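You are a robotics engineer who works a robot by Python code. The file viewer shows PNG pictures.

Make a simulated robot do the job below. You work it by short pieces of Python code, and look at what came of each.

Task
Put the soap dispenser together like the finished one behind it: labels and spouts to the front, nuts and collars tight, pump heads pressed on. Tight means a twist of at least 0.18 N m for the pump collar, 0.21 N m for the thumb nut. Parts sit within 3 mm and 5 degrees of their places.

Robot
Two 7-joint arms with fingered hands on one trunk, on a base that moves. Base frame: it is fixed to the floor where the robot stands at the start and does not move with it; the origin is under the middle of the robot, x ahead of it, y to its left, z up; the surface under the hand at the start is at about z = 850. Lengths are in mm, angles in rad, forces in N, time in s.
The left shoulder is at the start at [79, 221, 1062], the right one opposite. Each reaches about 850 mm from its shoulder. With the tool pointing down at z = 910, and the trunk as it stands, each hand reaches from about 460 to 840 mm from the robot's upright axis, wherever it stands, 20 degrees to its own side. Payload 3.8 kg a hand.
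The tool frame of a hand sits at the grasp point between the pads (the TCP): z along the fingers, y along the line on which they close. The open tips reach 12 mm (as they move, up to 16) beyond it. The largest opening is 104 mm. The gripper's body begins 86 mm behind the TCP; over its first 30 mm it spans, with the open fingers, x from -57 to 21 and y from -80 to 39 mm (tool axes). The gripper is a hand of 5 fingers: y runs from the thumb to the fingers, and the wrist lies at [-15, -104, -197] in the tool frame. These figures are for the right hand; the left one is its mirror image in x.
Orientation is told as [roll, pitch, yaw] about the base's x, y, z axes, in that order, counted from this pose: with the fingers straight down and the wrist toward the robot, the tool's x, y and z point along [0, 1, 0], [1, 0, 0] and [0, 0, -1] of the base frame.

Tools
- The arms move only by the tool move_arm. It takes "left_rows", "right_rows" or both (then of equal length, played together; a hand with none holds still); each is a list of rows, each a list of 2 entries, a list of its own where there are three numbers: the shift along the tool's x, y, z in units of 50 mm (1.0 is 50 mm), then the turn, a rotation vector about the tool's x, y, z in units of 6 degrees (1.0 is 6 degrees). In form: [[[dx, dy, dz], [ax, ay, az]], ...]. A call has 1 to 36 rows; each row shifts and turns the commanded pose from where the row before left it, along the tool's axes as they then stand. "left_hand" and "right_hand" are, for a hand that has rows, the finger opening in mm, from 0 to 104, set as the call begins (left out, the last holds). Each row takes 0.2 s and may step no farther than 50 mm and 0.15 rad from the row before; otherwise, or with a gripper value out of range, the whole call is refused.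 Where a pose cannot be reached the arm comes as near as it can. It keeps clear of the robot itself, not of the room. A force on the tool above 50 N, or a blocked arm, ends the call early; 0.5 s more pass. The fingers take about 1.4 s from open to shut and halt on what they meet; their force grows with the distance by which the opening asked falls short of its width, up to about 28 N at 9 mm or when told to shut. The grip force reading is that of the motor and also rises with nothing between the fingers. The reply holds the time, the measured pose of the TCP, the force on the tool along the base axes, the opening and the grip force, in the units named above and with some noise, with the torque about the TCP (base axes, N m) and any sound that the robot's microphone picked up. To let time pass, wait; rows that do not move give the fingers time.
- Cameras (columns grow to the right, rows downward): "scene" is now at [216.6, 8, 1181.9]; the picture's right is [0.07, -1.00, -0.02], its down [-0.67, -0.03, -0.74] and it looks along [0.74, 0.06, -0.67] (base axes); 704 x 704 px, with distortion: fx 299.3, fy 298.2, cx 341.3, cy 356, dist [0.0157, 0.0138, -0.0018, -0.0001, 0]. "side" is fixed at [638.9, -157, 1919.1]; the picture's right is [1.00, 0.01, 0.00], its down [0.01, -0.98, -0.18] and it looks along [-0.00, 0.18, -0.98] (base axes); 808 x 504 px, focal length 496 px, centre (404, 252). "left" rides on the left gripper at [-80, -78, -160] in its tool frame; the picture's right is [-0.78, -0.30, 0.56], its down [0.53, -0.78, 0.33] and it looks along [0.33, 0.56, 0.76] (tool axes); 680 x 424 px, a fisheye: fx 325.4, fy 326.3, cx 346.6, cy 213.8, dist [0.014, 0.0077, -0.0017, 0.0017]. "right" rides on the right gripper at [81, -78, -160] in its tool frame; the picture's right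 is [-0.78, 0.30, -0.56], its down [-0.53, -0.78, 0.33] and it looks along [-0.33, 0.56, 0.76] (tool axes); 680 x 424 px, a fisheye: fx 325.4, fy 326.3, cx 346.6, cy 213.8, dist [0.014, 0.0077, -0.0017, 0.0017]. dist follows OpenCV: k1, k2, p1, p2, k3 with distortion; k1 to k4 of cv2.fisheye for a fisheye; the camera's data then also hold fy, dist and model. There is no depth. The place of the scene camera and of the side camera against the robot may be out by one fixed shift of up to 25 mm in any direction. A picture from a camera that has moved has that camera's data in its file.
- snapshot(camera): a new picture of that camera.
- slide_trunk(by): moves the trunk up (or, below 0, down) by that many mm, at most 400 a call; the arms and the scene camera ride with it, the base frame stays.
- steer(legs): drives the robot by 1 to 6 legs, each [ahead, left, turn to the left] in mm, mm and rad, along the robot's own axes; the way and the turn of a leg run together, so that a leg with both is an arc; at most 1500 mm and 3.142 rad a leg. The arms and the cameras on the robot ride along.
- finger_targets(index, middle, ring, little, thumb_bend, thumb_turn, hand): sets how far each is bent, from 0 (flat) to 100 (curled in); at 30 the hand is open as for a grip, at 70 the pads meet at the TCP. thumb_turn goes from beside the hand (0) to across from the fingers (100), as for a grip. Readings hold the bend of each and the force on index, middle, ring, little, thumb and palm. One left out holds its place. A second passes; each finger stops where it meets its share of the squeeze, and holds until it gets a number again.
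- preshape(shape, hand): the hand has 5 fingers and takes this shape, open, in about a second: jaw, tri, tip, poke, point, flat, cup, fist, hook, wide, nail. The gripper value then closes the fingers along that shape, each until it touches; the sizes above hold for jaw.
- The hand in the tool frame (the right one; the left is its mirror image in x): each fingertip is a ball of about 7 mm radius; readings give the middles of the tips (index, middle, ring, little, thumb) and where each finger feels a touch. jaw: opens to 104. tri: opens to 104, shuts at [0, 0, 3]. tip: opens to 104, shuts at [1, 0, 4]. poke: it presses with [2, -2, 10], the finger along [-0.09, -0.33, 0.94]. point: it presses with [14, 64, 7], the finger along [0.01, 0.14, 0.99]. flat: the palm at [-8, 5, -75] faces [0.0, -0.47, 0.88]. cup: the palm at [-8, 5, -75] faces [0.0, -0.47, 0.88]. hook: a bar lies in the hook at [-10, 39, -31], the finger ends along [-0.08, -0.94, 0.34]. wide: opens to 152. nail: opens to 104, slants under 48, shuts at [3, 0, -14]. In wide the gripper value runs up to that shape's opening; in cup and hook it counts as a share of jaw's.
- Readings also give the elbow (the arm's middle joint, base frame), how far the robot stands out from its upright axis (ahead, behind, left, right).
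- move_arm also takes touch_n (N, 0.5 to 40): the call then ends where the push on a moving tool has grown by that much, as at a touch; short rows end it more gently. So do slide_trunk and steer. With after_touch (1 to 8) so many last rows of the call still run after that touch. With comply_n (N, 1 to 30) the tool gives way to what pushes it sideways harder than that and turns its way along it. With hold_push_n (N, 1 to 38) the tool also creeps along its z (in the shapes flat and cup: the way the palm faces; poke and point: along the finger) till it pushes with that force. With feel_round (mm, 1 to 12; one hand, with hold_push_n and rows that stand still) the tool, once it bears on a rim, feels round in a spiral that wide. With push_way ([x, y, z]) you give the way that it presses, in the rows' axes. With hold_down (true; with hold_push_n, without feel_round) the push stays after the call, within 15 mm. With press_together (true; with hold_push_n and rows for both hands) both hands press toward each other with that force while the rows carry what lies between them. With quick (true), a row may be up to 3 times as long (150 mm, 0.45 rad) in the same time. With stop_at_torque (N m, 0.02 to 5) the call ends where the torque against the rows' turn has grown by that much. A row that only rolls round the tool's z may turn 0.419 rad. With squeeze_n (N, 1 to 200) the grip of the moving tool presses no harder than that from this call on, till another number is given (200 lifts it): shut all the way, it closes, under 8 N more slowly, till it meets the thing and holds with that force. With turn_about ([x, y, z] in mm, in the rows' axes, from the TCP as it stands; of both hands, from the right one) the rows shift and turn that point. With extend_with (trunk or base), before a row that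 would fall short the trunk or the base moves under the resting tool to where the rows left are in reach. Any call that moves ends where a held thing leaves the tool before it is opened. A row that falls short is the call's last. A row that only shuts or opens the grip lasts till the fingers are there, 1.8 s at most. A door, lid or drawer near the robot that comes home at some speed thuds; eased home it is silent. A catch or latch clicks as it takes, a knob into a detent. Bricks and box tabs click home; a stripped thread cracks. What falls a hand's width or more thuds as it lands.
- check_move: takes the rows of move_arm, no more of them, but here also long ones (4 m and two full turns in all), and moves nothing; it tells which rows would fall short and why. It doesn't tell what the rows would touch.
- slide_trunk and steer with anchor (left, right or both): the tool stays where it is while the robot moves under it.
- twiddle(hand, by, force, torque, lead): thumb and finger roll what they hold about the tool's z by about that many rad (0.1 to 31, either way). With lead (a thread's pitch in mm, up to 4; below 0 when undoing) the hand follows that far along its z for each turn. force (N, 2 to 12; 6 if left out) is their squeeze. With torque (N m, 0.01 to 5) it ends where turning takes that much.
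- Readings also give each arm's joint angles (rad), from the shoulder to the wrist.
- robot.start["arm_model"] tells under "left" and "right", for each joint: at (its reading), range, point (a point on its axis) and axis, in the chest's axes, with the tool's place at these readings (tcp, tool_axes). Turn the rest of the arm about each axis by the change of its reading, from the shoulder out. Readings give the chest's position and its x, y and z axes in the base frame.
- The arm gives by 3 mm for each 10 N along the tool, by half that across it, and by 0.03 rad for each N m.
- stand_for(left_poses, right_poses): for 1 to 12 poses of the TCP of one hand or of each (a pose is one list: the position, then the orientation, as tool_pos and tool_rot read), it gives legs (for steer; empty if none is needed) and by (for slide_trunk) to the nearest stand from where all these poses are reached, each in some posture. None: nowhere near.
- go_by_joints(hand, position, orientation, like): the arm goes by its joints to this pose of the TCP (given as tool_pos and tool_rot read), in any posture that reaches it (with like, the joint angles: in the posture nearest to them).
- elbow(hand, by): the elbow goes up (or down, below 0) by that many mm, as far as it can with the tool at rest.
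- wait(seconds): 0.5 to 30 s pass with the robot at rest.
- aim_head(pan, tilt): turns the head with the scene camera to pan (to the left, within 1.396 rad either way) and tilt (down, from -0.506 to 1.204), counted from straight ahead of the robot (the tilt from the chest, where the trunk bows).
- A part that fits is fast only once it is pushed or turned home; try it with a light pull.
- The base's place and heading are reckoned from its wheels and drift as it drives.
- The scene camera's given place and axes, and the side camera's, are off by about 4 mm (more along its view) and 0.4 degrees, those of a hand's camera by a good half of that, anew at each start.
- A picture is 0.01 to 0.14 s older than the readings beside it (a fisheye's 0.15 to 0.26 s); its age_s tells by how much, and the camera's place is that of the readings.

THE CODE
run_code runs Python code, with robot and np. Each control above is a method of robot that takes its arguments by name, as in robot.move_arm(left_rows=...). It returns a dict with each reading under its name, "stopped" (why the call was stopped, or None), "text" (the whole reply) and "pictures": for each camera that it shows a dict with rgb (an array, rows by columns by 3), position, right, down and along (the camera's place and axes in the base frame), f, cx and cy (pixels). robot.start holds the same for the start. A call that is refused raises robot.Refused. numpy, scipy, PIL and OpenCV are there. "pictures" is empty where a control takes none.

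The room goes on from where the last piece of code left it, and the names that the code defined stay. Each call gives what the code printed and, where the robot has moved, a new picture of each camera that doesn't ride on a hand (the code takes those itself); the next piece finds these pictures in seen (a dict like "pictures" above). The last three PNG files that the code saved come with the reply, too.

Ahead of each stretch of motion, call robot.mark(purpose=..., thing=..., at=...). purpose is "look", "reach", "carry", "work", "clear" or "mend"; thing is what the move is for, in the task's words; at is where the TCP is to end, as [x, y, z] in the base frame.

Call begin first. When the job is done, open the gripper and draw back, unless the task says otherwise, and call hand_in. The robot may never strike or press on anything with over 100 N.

Request:
begin()

```text
The code runs in /workdir/runs/start0.
t: 0.0
left_tool_pos: [490.4, 297.9, 1070.8]
left_tool_rot: [-0.001, 0.0, 0.0]
left_force: [-0.2, 0.2, 0.7]
left_torque: [-0.03, -0.02, -0.02]
left_opening: 103.7
left_grasp_force: 0.1
left_shape: jaw
left_bend: [30.0, 30.0, 30.0, 30.0, 30.0, 97.0]
left_finger forces: [0.1, 0.0, 0.1, 0.1, 0.1, 0.0]
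left_fingertips: [[-6.3, 58.8, 2.3], [11.4, 58.7, 3.6], [27.4, 59.5, 0.1], [43.2, 57.4, -19.0], [0.2, -58.7, 2.4]]
left_joint angles: [1.347, 0.997, -0.305, 2.025, 1.178, -1.969, 0.592]
left_elbow: [238.2, 463.0, 1011.8]
right_tool_pos: [502.0, -222.2, 1103.1]
right_tool_rot: [0.0, 0.001, 0.0]
right_force: [-0.4, 0.0, -0.2]
right_torque: [0.01, 0.0, 0.02]
right_opening: 103.7
right_grasp_force: 0.0
right_shape: jaw
right_bend: [30.0, 30.0, 30.0, 30.0, 30.0, 97.0]
right_finger forces: [0.1, 0.1, 0.0, 0.0, 0.0, 0.0]
right_fingertips: [[6.4, 58.2, 2.8], [-10.9, 59.4, 3.9], [-27.7, 58.8, 0.1], [-42.5, 57.5, -19.1], [-0.4, -59.5, 1.6]]
right_joint angles: [1.707, 0.874, -0.667, 1.948, -1.923, 1.974, -2.356]
right_elbow: [279.4, -431.8, 1064.3]
trunk travel left (down, up): [-150.0, 306.0]
robot x, y, heading: [-0.6, 1.3, -0.003]
stands out: [579.0, 316.0, 541.0, 513.0]
chest position: [39.6, 0.8, 1071.3]
chest axes: [[0.97, 0.0, -0.243], [0.0, 1.0, 0.0], [0.243, 0.0, 0.97]]
head pan, tilt: [0.07, 0.496]
at 0 s; pictures: scene, side
```

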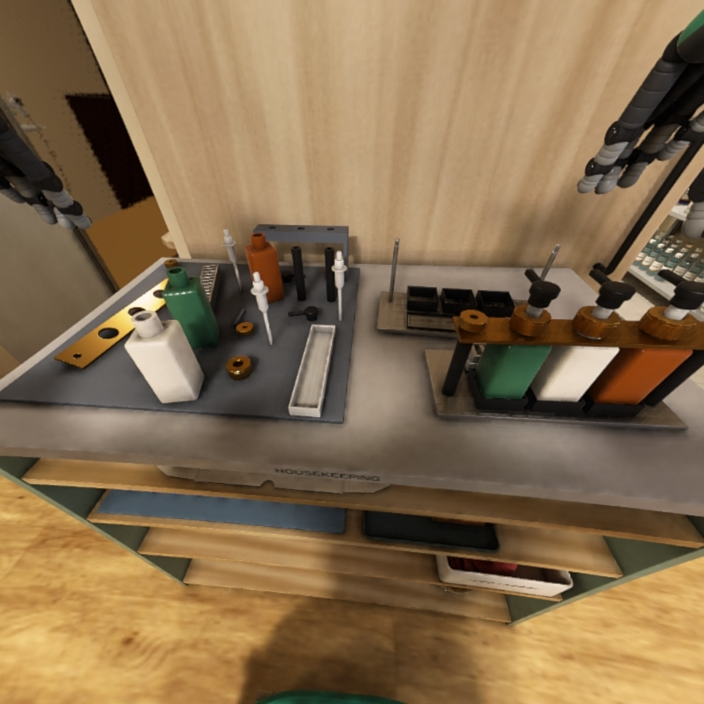

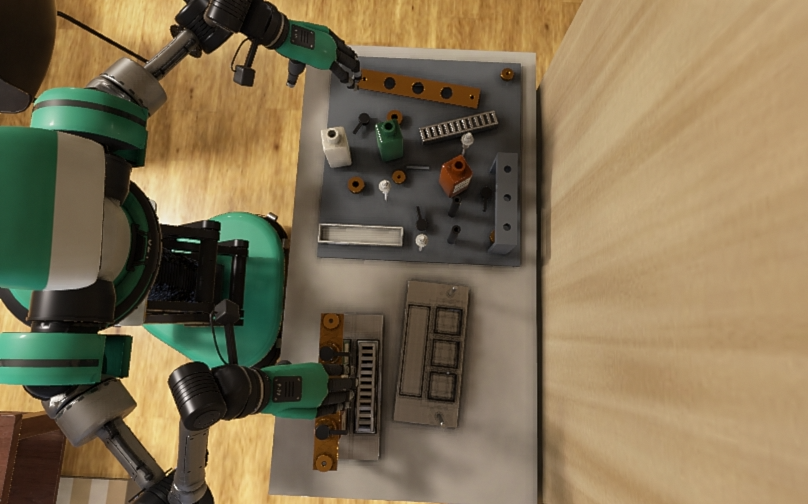

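```python
import numpy as np, cv2
from PIL import Image
print(robot.start.keys())
P=robot.start['pictures']
for k,v in P.items():
    print(k,{a:(b if a!='rgb' else b.shape) for a,b in v.items()})
print(robot.start['arm_model'])
def crop(pic,x0,y0,x1,y1,s,name):
    im=pic['rgb'] if isinstance(pic,dict) else pic
    c=im[y0:y1,x0:x1]
    c=cv2.resize(c,None,fx=s,fy=s,interpolation=cv2.INTER_CUBIC)
    Image.fromarray(c).save(name)
crop(P['scene'],30,200,380,440,4,'a.png')
crop(P['scene'],360,210,704,450,4,'b.png')
crop(P['side'],290,40,550,280,5,'c.png')
```

```text
dict_keys(['stopped', 'text', 't', 'left_tool_pos', 'left_tool_rot', 'left_force', 'left_torque', 'left_opening', 'left_grasp_force', 'left_shape', 'left_bend', 'left_finger forces', 'left_fingertips', 'left_joint angles', 'left_elbow', 'right_tool_pos', 'right_tool_rot', 'right_force', 'right_torque', 'right_opening', 'right_grasp_force', 'right_shape', 'right_bend', 'right_finger forces', 'right_fingertips', 'right_joint angles', 'right_elbow', 'trunk travel left (down, up)', 'robot x, y, heading', 'stands out', 'chest position', 'chest axes', 'head pan, tilt', 'pictures', 'arm_model'])
scene {'position': array([ 216.6,    8. , 1181.9]), 'right': array([ 0.0677, -0.9976, -0.0169]), 'down': array([-0.6736, -0.0332, -0.7384]), 'along': array([ 0.736 ,  0.0614, -0.6742]), 'f': 299.3, 'cx': 341.3, 'cy': 356.0, 'fy': 298.2, 'dist': array([ 0.0157,  0.0138, -0.0018, -0.0001,  0.    ]), 'model': 'radial', 'age_s': 0.015, 'rgb': (704, 704, 3)}
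right {'position': array([ 425.7, -140.7, 1262.2]), 'right': array([ 0.2962, -0.7757,  0.5572]), 'down': array([-0.7764, -0.5353, -0.3325]), 'along': array([ 0.5562, -0.3341, -0.7609]), 'f': 325.4, 'cx': 346.6, 'cy': 213.8, 'fy': 326.3, 'dist': array([ 0.014 ,  0.0077, -0.0017,  0.0017]), 'model': 'fisheye', 'age_s': 0.179, 'rgb': (424, 680, 3)}
left {'position': array([ 414.7,  217.7, 1228.4]), 'right': array([-0.2959, -0.7759, -0.557 ]), 'down': array([-0.7767,  0.5349, -0.3326]), 'along': array([ 0.5561,  0.3342, -0.7609]), 'f': 325.4, 'cx': 346.6, 'cy': 213.8, 'fy': 326.3, 'dist': array([ 0.014 ,  0.0077, -0.0017,  0.0017]), 'model': 'fisheye', 'age_s': 0.231, 'rgb': (424, 680, 3)}
side {'position': array([ 638.9, -157. , 1919.1]), 'right': array([0.9999, 0.0126, 0.    ]), 'down': array([ 0.0124, -0.9838, -0.179 ]), 'along': array([-0.0023,  0.1789, -0.9839]), 'f': 495.5, 'cx': 404.0, 'cy': 252.0, 'age_s': 0.04, 'rgb': (504, 808, 3)}
{'left': {'at': [1.34757, 0.99728, -0.30596, 2.02406, 1.17792, -1.96821, 0.59236], 'range': [[-1.15192, 2.96706], [-0.40143, 2.56563], [-2.56563, 2.56563], [0.03491, 2.51327], [-2.86234, 2.86234], [-2.00713, 2.00713], [-3.00197, 3.00197]], 'point': [[39.6, 152.1, 0.2], [39.6, 221.1, 0.2], [86.0, 294.7, -10.3], [207.7, 461.6, -9.0], [246.5, 427.7, 87.2], [286.6, 312.9, 274.1], [329.4, 312.9, 239.5]], 'axis': [[0.0, -1.0, 0.0], [0.2211, 0.0, 0.9753], [-0.5291, -0.8401, 0.1199], [0.7146, -0.5173, -0.4708], [-0.1796, 0.5148, -0.8383], [-0.351, -0.8296, -0.4343], [-0.7778, 0.0001, 0.6285]], 'slides': [False, False, False, False, False, False, False], 'tcp': [435.8, 297.9, 108.2], 'tool_axes': [[0.0001, 1.0, 0.0], [0.97, -0.0001, 0.243], [0.243, 0.0, -0.97]]}, 'right': {'at': [1.70711, 0.87371, -0.66602, 1.94709, -1.92353, 1.97449, -2.35585],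 'range': [[-1.15192, 2.96706], [-0.40143, 2.56563], [-2.56563, 2.56563], [0.03491, 2.51327], [-2.86234, 2.86234], [-2.00713, 2.00713], [-3.00197, 3.00197]], 'point': [[39.6, -152.1, 0.2], [39.6, -221.1, 0.2], [95.3, -288.3, 7.8], [236.1, -433.3, 50.7], [268.3, -381.8, 141.2], [291.3, -236.7, 309.0], [334.1, -236.7, 274.4]], 'axis': [[0.0, -1.0, 0.0], [0.1361, 0.0, -0.9907], [0.636, -0.7667, 0.0874], [-0.6814, -0.5048, 0.5299], [0.1032, 0.6506, 0.7524], [-0.4446, 0.7068, -0.5502], [0.7778, -0.0001, -0.6286]], 'slides': [False, False, False, False, False, False, False], 'tcp': [440.6, -221.7, 143.0], 'tool_axes': [[0.0, 1.0, -0.0002], [0.9701, 0.0001, 0.2429], [0.2429, -0.0002, -0.9701]]}}
at 0 s; pictures: a.png, b.png, c.png
```

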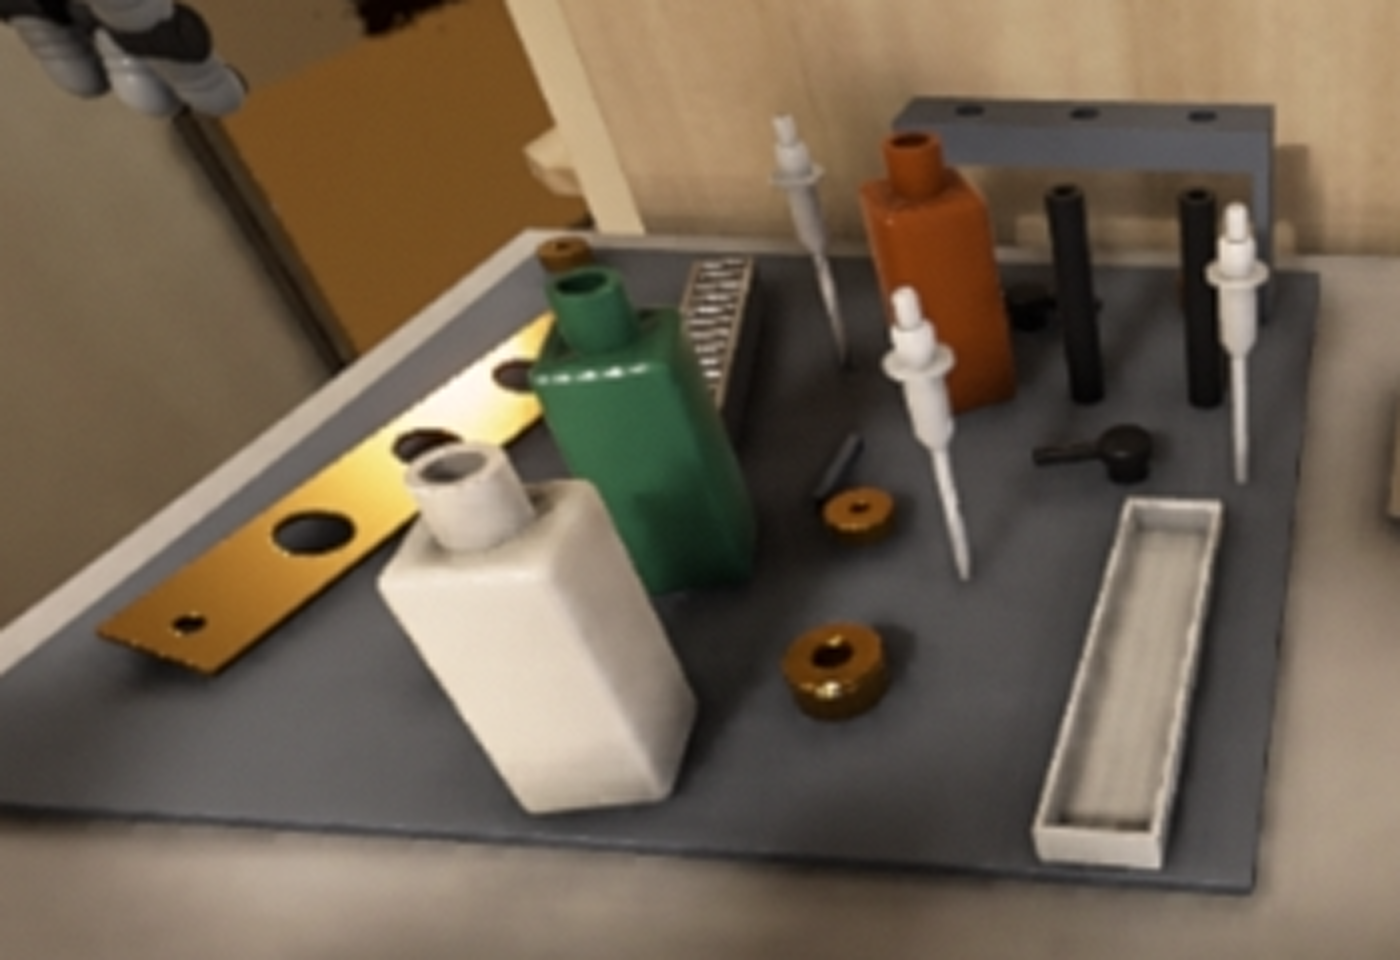

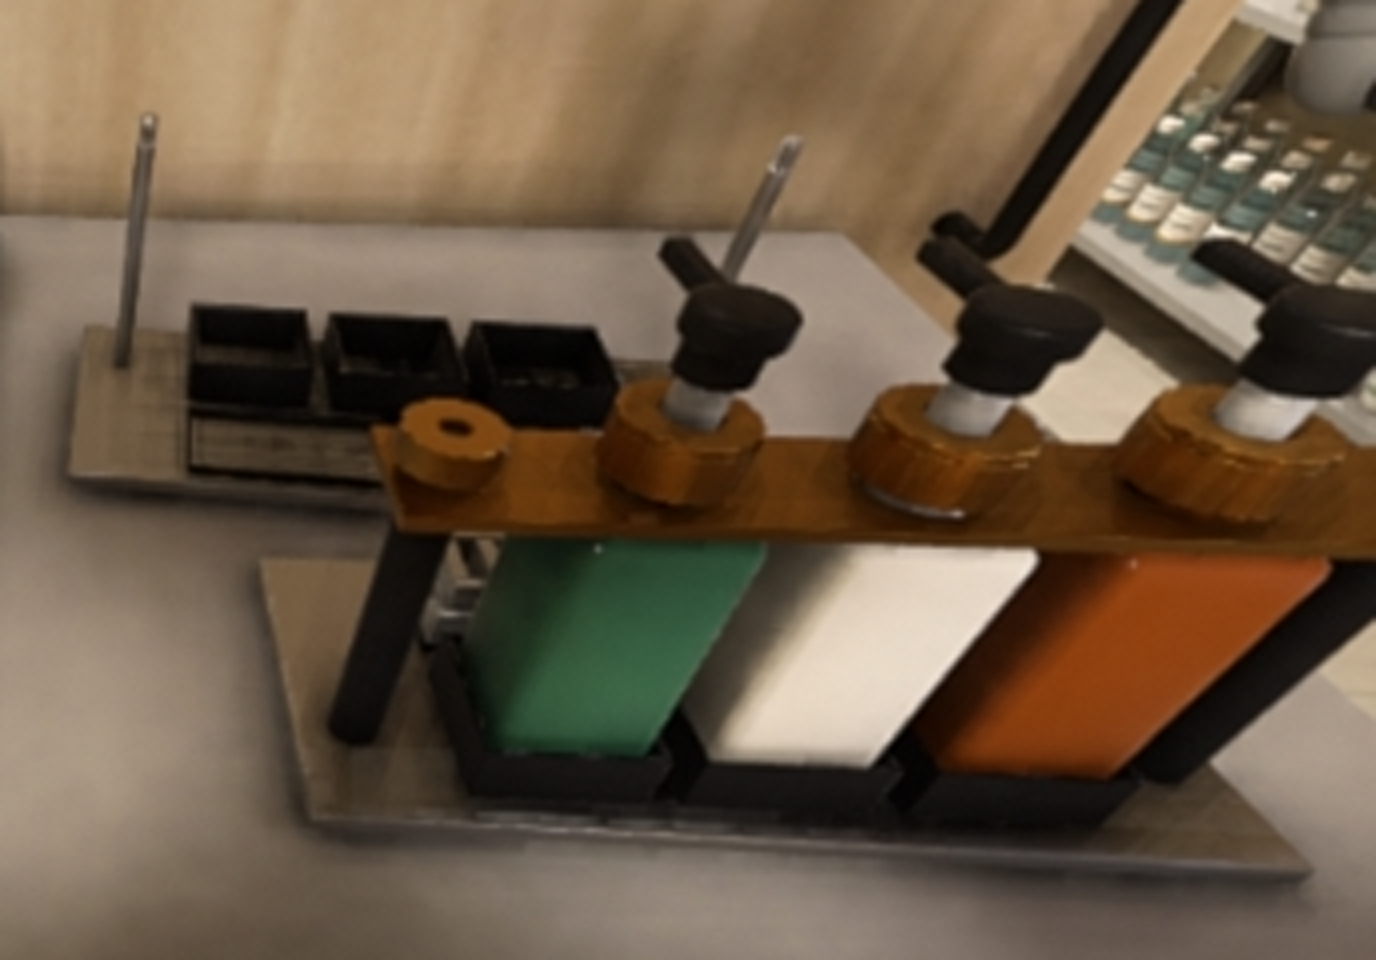

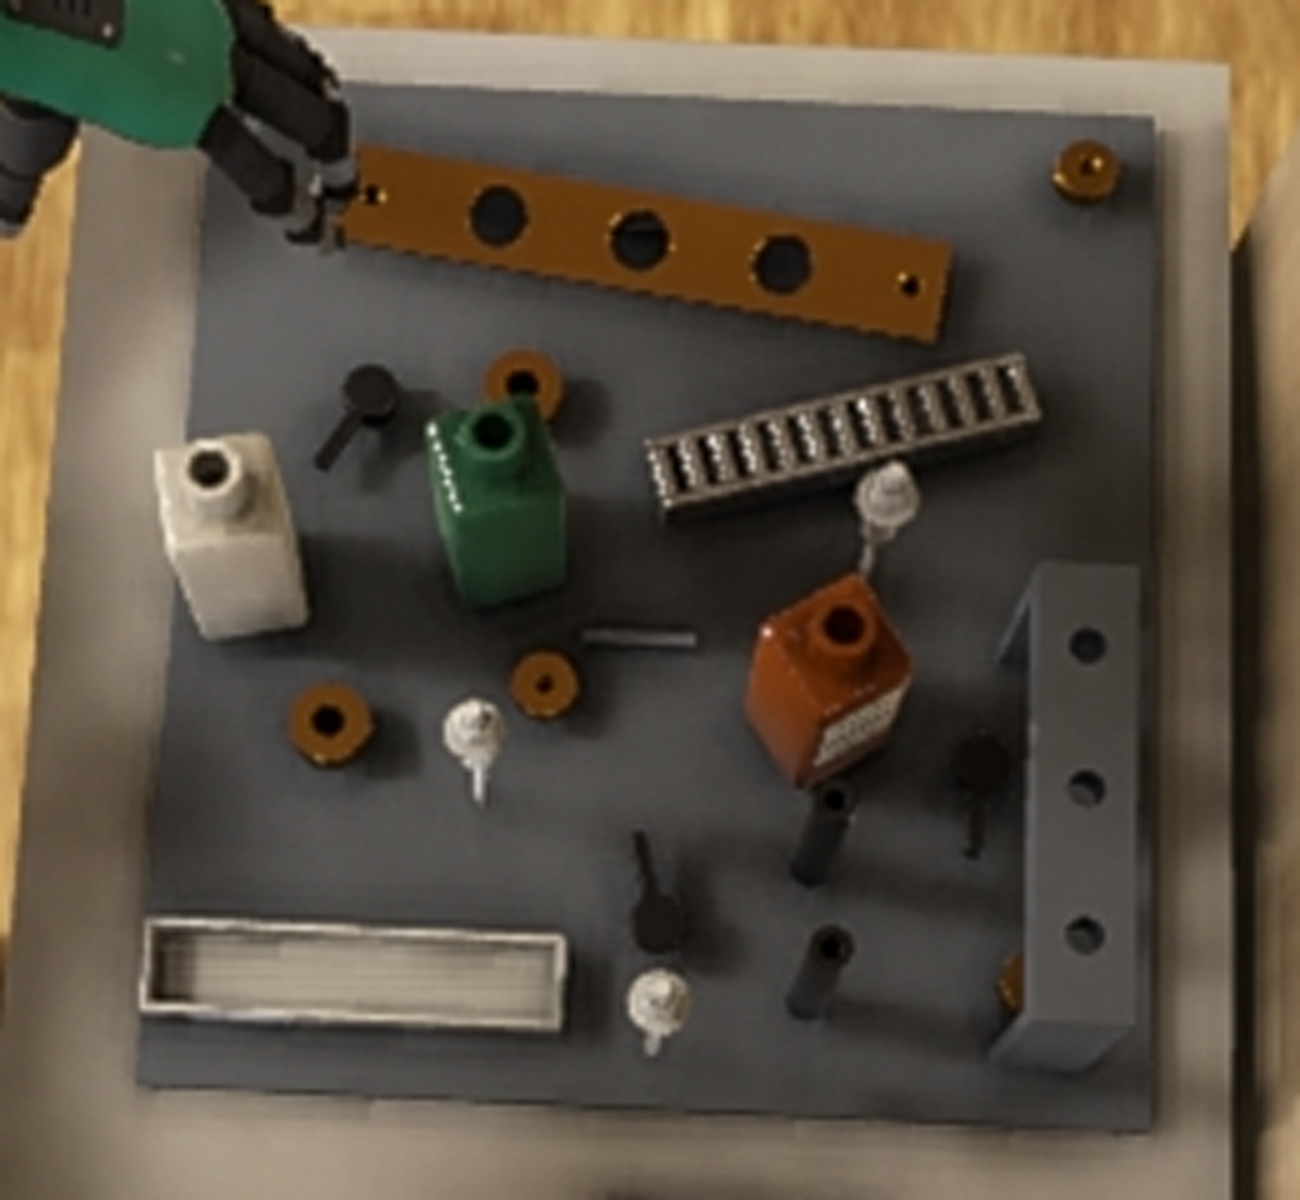

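```python
crop(P['side'],290,260,500,490,5,'a.png')
crop(P['left'],0,0,680,424,2,'b.png')
crop(P['right'],0,0,680,424,2,'c.png')
```

```text
at 0 s; pictures: a.png, b.png, c.png
```

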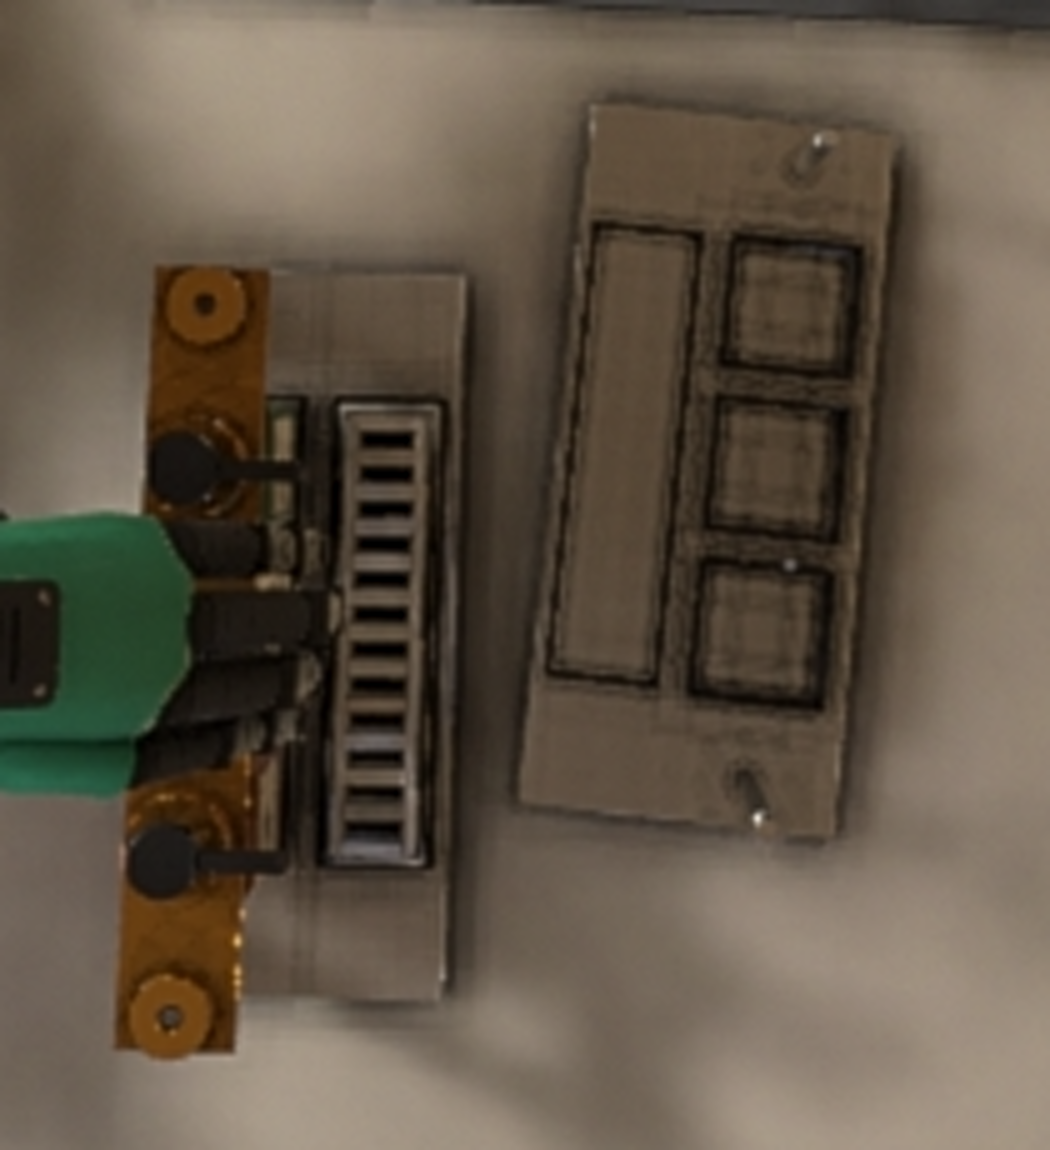

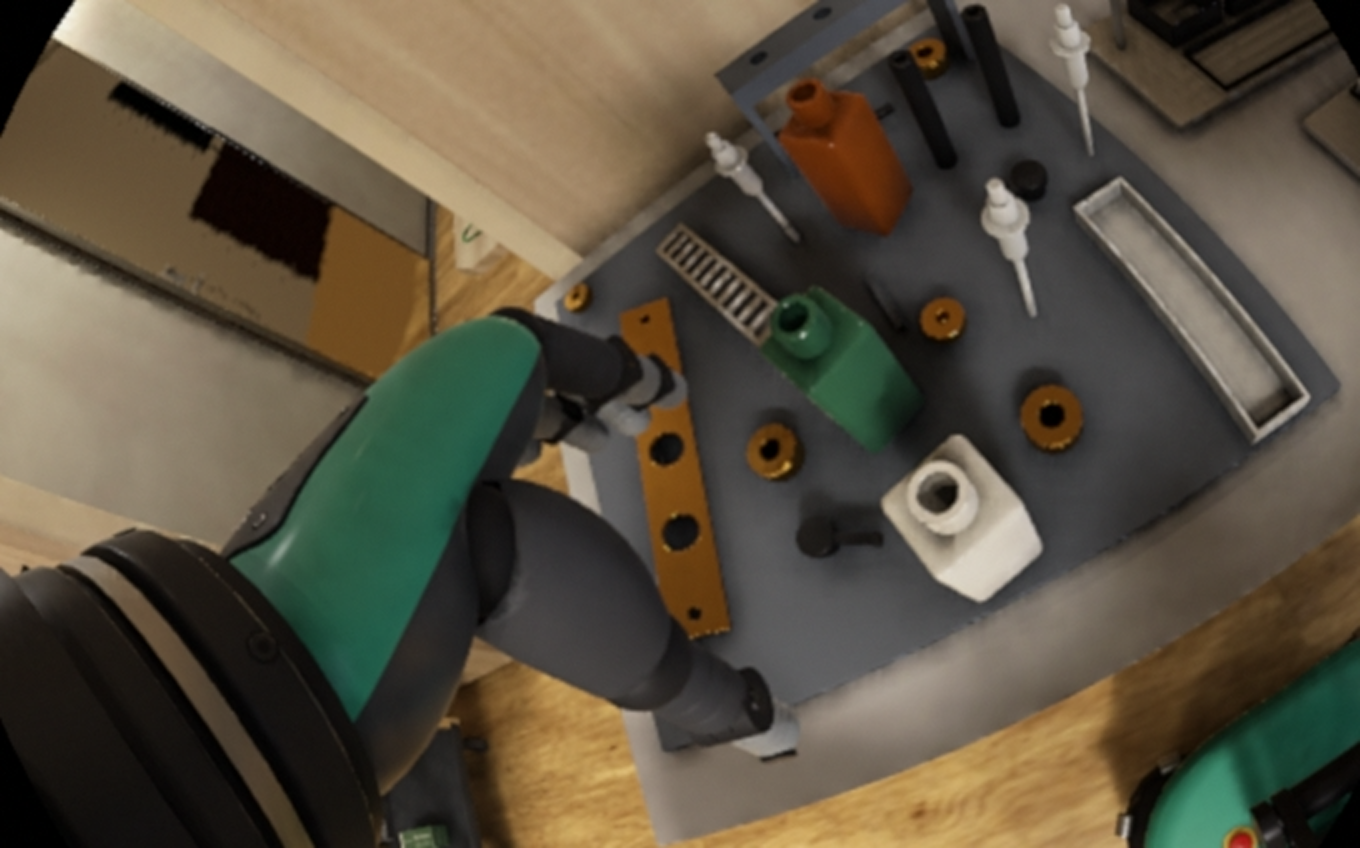

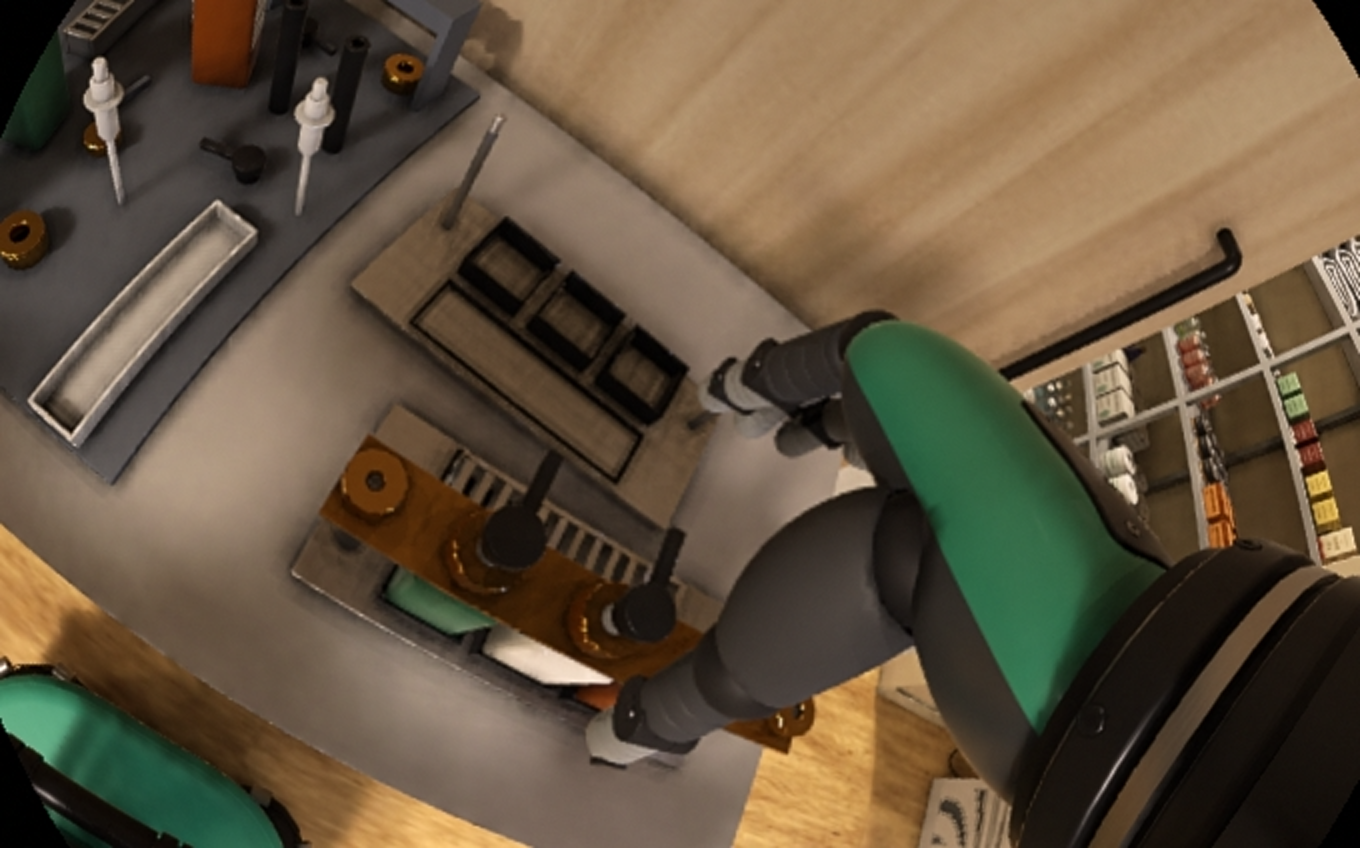

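```python
import time, pickle
lib='''
import numpy as np, cv2
from PIL import Image
from scipy.spatial.transform import Rotation as Rot
from scipy.optimize import least_squares
def camR(p):
    M=np.array([p['right'],p['down'],p['along']],float)
    U,S,Vt=np.linalg.svd(M); return U@Vt
def proj(p,X):
    X=np.atleast_2d(np.array(X,float))
    c=(X-np.array(p['position']))@camR(p).T
    fx=p['f'];fy=p.get('fy',fx);m=p.get('model')
    if m=='fisheye':
        r=np.hypot(c[:,0],c[:,1]); th=np.arctan2(r,c[:,2]); k=p['dist']
        td=th*(1+k[0]*th**2+k[1]*th**4+k[2]*th**6+k[3]*th**8)
        s=td/np.maximum(r,1e-9); x=c[:,0]*s;y=c[:,1]*s
    else:
        x=c[:,0]/c[:,2];y=c[:,1]/c[:,2]
        if m=='radial':
            k1,k2,p1,p2,k3=p['dist'];r2=x*x+y*y;g=1+k1*r2+k2*r2**2+k3*r2**3
            x,y=x*g+2*p1*x*y+p2*(r2+2*x*x),y*g+p1*(r2+2*y*y)+2*p2*x*y
    return np.stack([fx*x+p['cx'],fy*y+p['cy']],1)
def ray(p,uv):
    fx=p['f'];fy=p.get('fy',fx);m=p.get('model')
    x=(uv[0]-p['cx'])/fx;y=(uv[1]-p['cy'])/fy
    if m=='fisheye':
        td=np.hypot(x,y);th=td;k=p['dist']
        for i in range(20): th=td/(1+k[0]*th**2+k[1]*th**4+k[2]*th**6+k[3]*th**8)
        s=np.sin(th)/max(td,1e-9);d=np.array([x*s,y*s,np.cos(th)])
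    else:
        if m=='radial':
            k1,k2,p1,p2,k3=p['dist'];x0,y0=x,y
            for i in range(30):
                r2=x*x+y*y;g=1+k1*r2+k2*r2**2+k3*r2**3
                x,y=(x0-2*p1*x*y-p2*(r2+2*x*x))/g,(y0-p1*(r2+2*y*y)-2*p2*x*y)/g
        d=np.array([x,y,1.]);d/=np.linalg.norm(d)
    return np.array(p['position'],float),camR(p).T@d
def onz(p,uv,z):
    o,d=ray(p,uv);return o+d*(z-o[2])/d[2]
def tri(obs):
    A=np.zeros((3,3));b=np.zeros(3)
    for p,uv in obs:
        o,d=ray(p,uv);M=np.eye(3)-np.outer(d,d);A+=M;b+=M@o
    X=np.linalg.solve(A,b)
    return X,[np.round(proj(p,X)[0]-np.array(uv),1) for p,uv in obs]
def zoom(pic,x0,y0,x1,y1,s,name=None,pts=None,lines=None,gain=1.0,gamma=1.0,grid=10):
    im=pic['rgb'] if isinstance(pic,dict) else pic
    x0,y0,x1,y1=[int(round(v)) for v in (x0,y0,x1,y1)]
    x0=max(x0,0);y0=max(y0,0);x1=min(x1,im.shape[1]);y1=min(y1,im.shape[0])
    c=im[y0:y1,x0:x1].astype(np.float32)/255
    c=cv2.resize(c,None,fx=s,fy=s,interpolation=cv2.INTER_CUBIC)
    c=(np.clip(np.clip(c,0,1)**gamma*gain,0,1)*255).astype(np.uint8).copy()
    T=lambda u,v:(int(round(((u-x0+.5)*s-.5)*16)),int(round(((v-y0+.5)*s-.5)*16)))
    if grid:
        for u in range((x0//grid+1)*grid,x1,grid):
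            a=T(u,y0)[0]//16;cv2.line(c,(a,0),(a,8),(255,255,0),1);cv2.putText(c,str(u),(a-12,20),0,0.38,(255,255,0),1)
        for v in range((y0//grid+1)*grid,y1,grid):
            a=T(x0,v)[1]//16;cv2.line(c,(0,a),(8,a),(255,255,0),1);cv2.putText(c,str(v),(10,a+4),0,0.38,(255,255,0),1)
    if lines is not None:
        for L in lines:
            cv2.polylines(c,[np.array([T(*q) for q in L],np.int32)],False,(0,255,255),1,cv2.LINE_AA,4)
    if pts is not None:
        for q in pts: cv2.circle(c,T(*q),40,(255,0,255),1,cv2.LINE_AA,4)
    if name: Image.fromarray(c).save(name)
    return c
def circ(c,r,n=48,ax=None):
    t=np.linspace(0,2*np.pi,n+1)
    p=np.stack([r*np.cos(t),r*np.sin(t),0*t],1)
    if ax is not None: p=p@ax.T
    return np.array(c,float)+p
R0=np.array([[0,1,0],[1,0,0],[0,0,-1.]]).T
def RPY(rpy): return Rot.from_euler('xyz',rpy).as_matrix()@R0
def toRPY(R): return Rot.from_matrix(R@R0.T).as_euler('xyz')
'''
open('lib.py','w').write(lib); exec(lib)
np.set_printoptions(precision=2,suppress=True,linewidth=160)
S0=P['scene'];D0=P['side'];L0=P['left'];Rr0=P['right']
zoom(L0,330,0,680,240,4,'a.png',grid=20,gamma=0.8);zoom(Rr0,0,0,380,280,4,'b.png',grid=20,gamma=0.8);zoom(L0,260,100,560,340,4,'c.png',grid=20,gamma=0.8);
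```

```text
at 0 s; pictures: a.png, b.png, c.png
```

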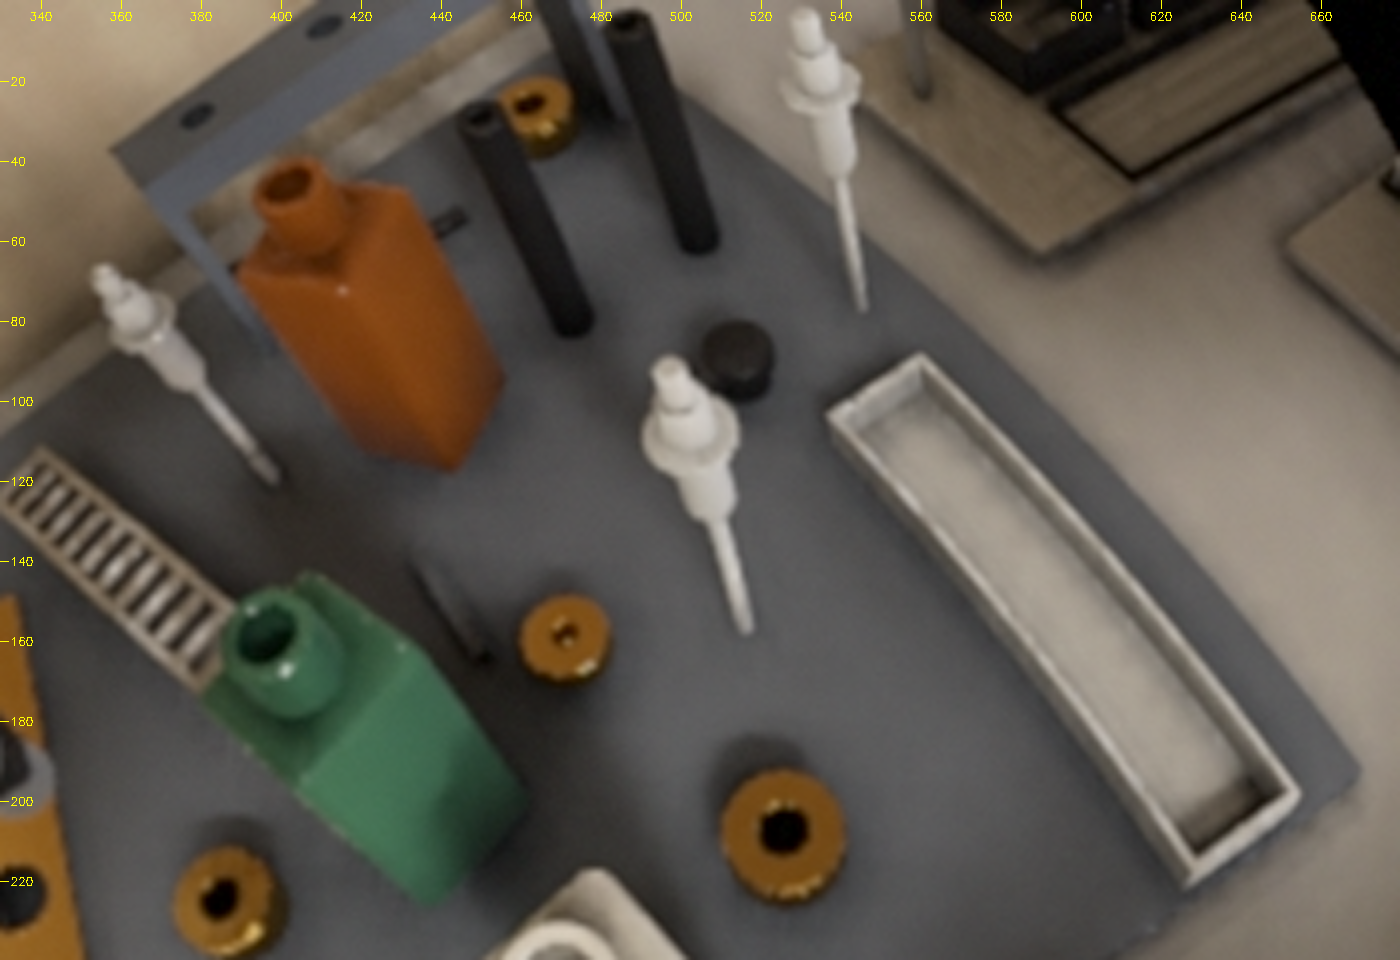

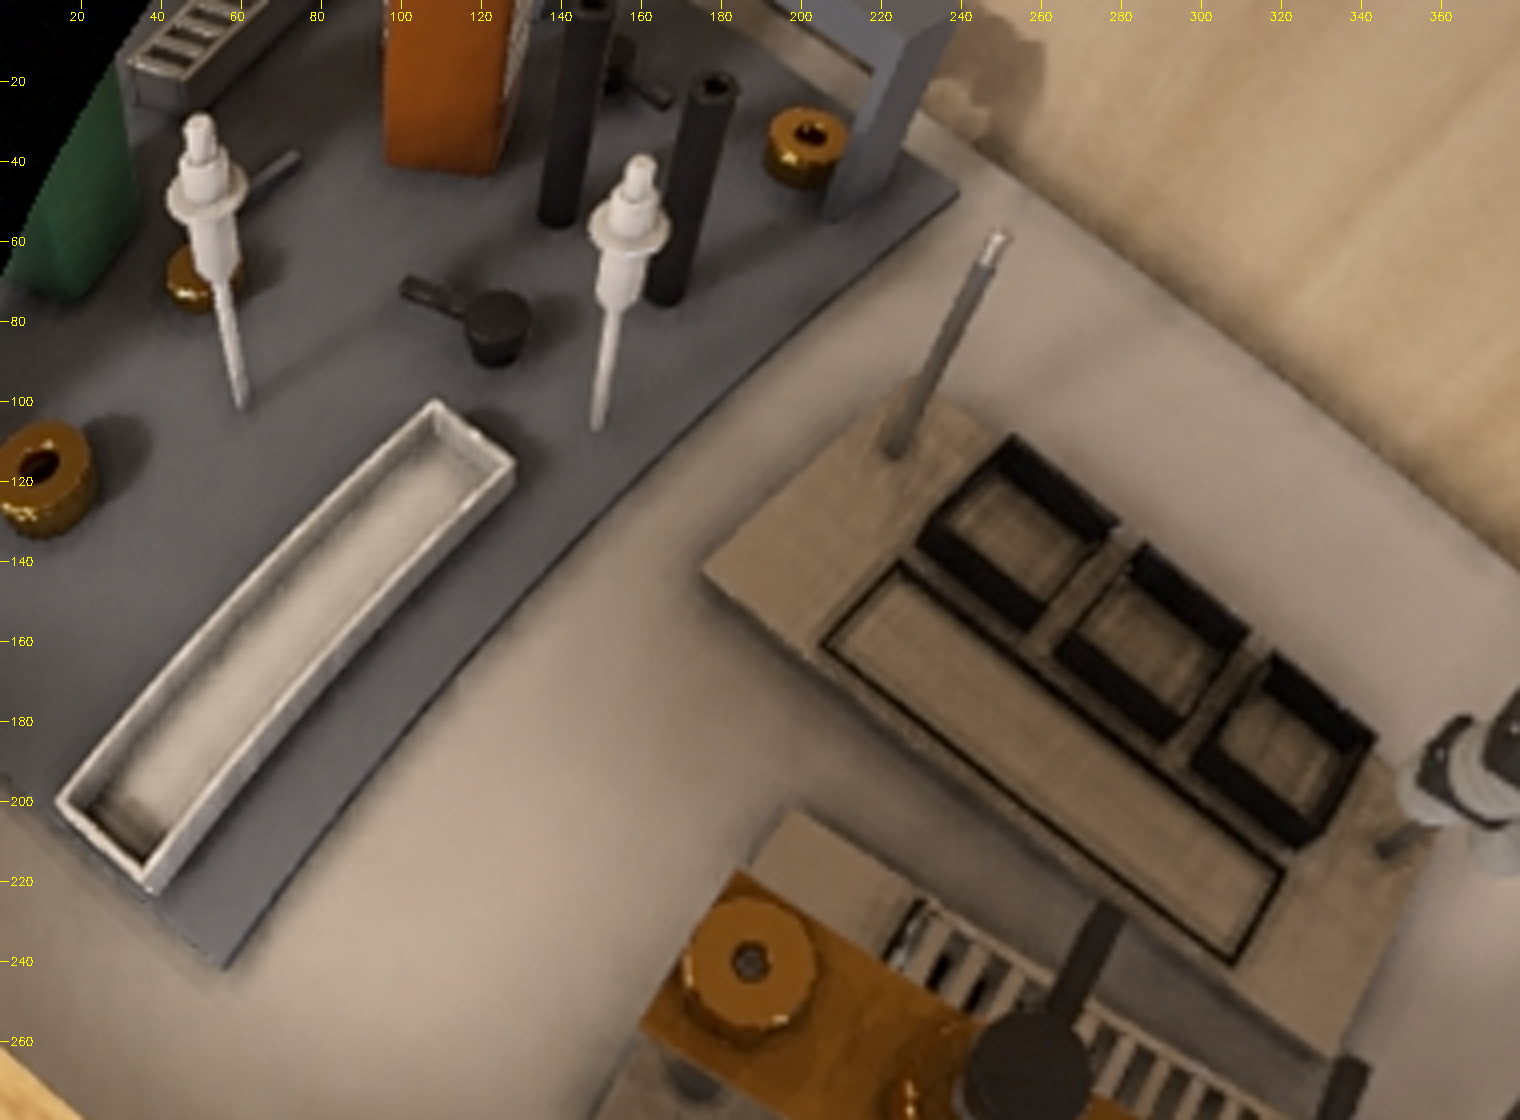

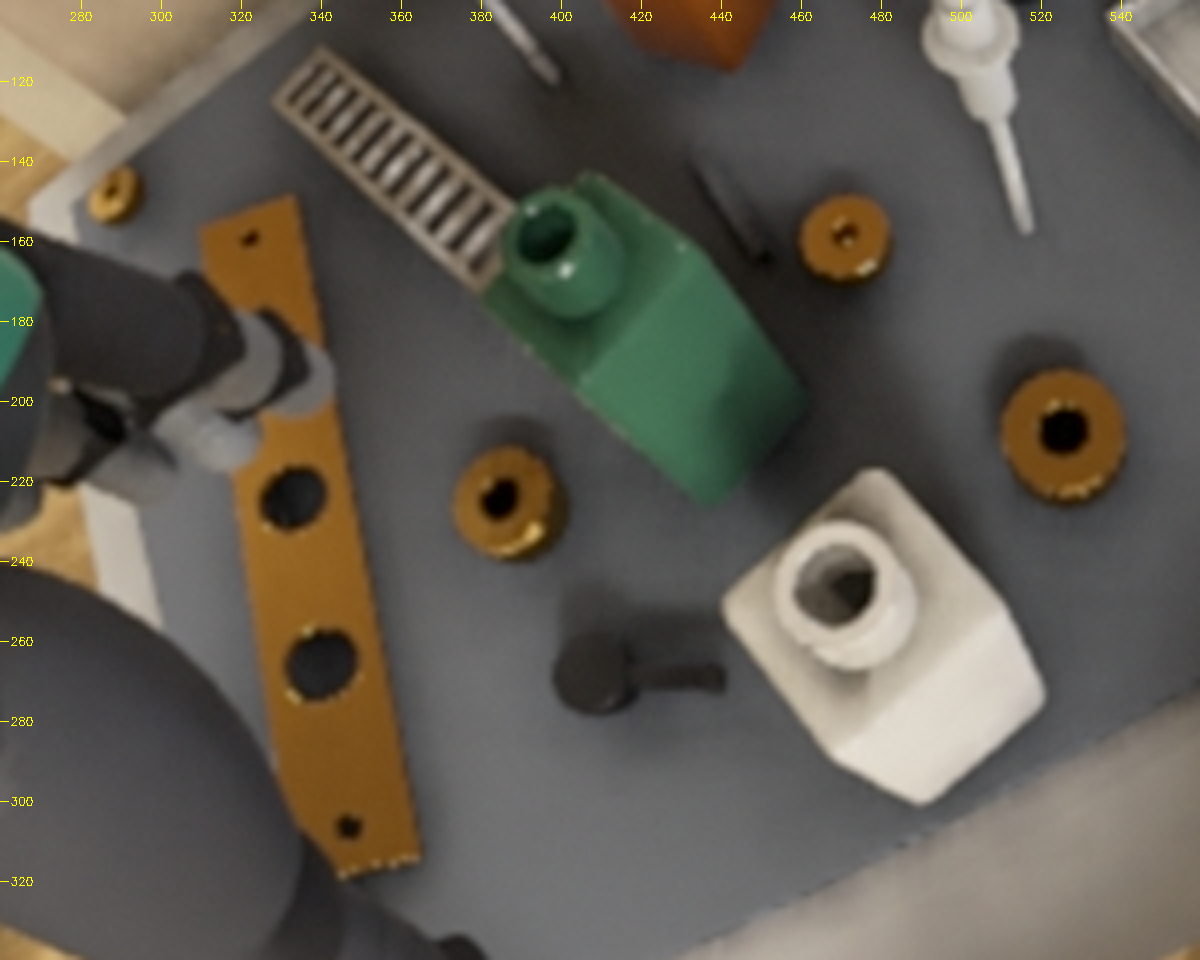

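```python
def snap(cam,n=4):
    ps=[]
    for i in range(n):
        r=robot.snapshot(camera=cam); ps.append(r['pictures'][cam])
    p=dict(ps[-1])
    p['rgb']=np.clip(np.mean([q['rgb'].astype(np.float32) for q in ps],0)+.5,0,255).astype(np.uint8)
    for k in ('position','right','down','along'): p[k]=np.mean([q[k] for q in ps],0)
    p['spread']=np.std([q['position'] for q in ps],0)
    return p
r=robot.snapshot(camera='left');print(r.keys());print(r['text'][:600])
S0=snap('scene',6);D0=snap('side',6);L0=snap('left',6);Rr0=snap('right',6)
for p in (S0,D0,L0,Rr0): print(p['position'],p['spread'])
zoom(S0,40,215,220,420,6,'a.png',grid=10,gamma=0.7);zoom(S0,200,215,420,425,6,'b.png',grid=10,gamma=0.7);zoom(D0,310,50,530,270,6,'c.png',grid=10,gamma=0.7);
```

```text
dict_keys(['stopped', 'text', 'taken', 'pictures'])
taken
[ 216.6    8.  1181.9] [0. 0. 0.]
[ 638.9 -157.  1919.1] [0. 0. 0.]
[ 414.7  217.7 1228.4] [0. 0. 0.]
[ 425.7 -140.7 1262.2] [0. 0. 0.]
at 0 s; pictures: a.png, b.png, c.png
```

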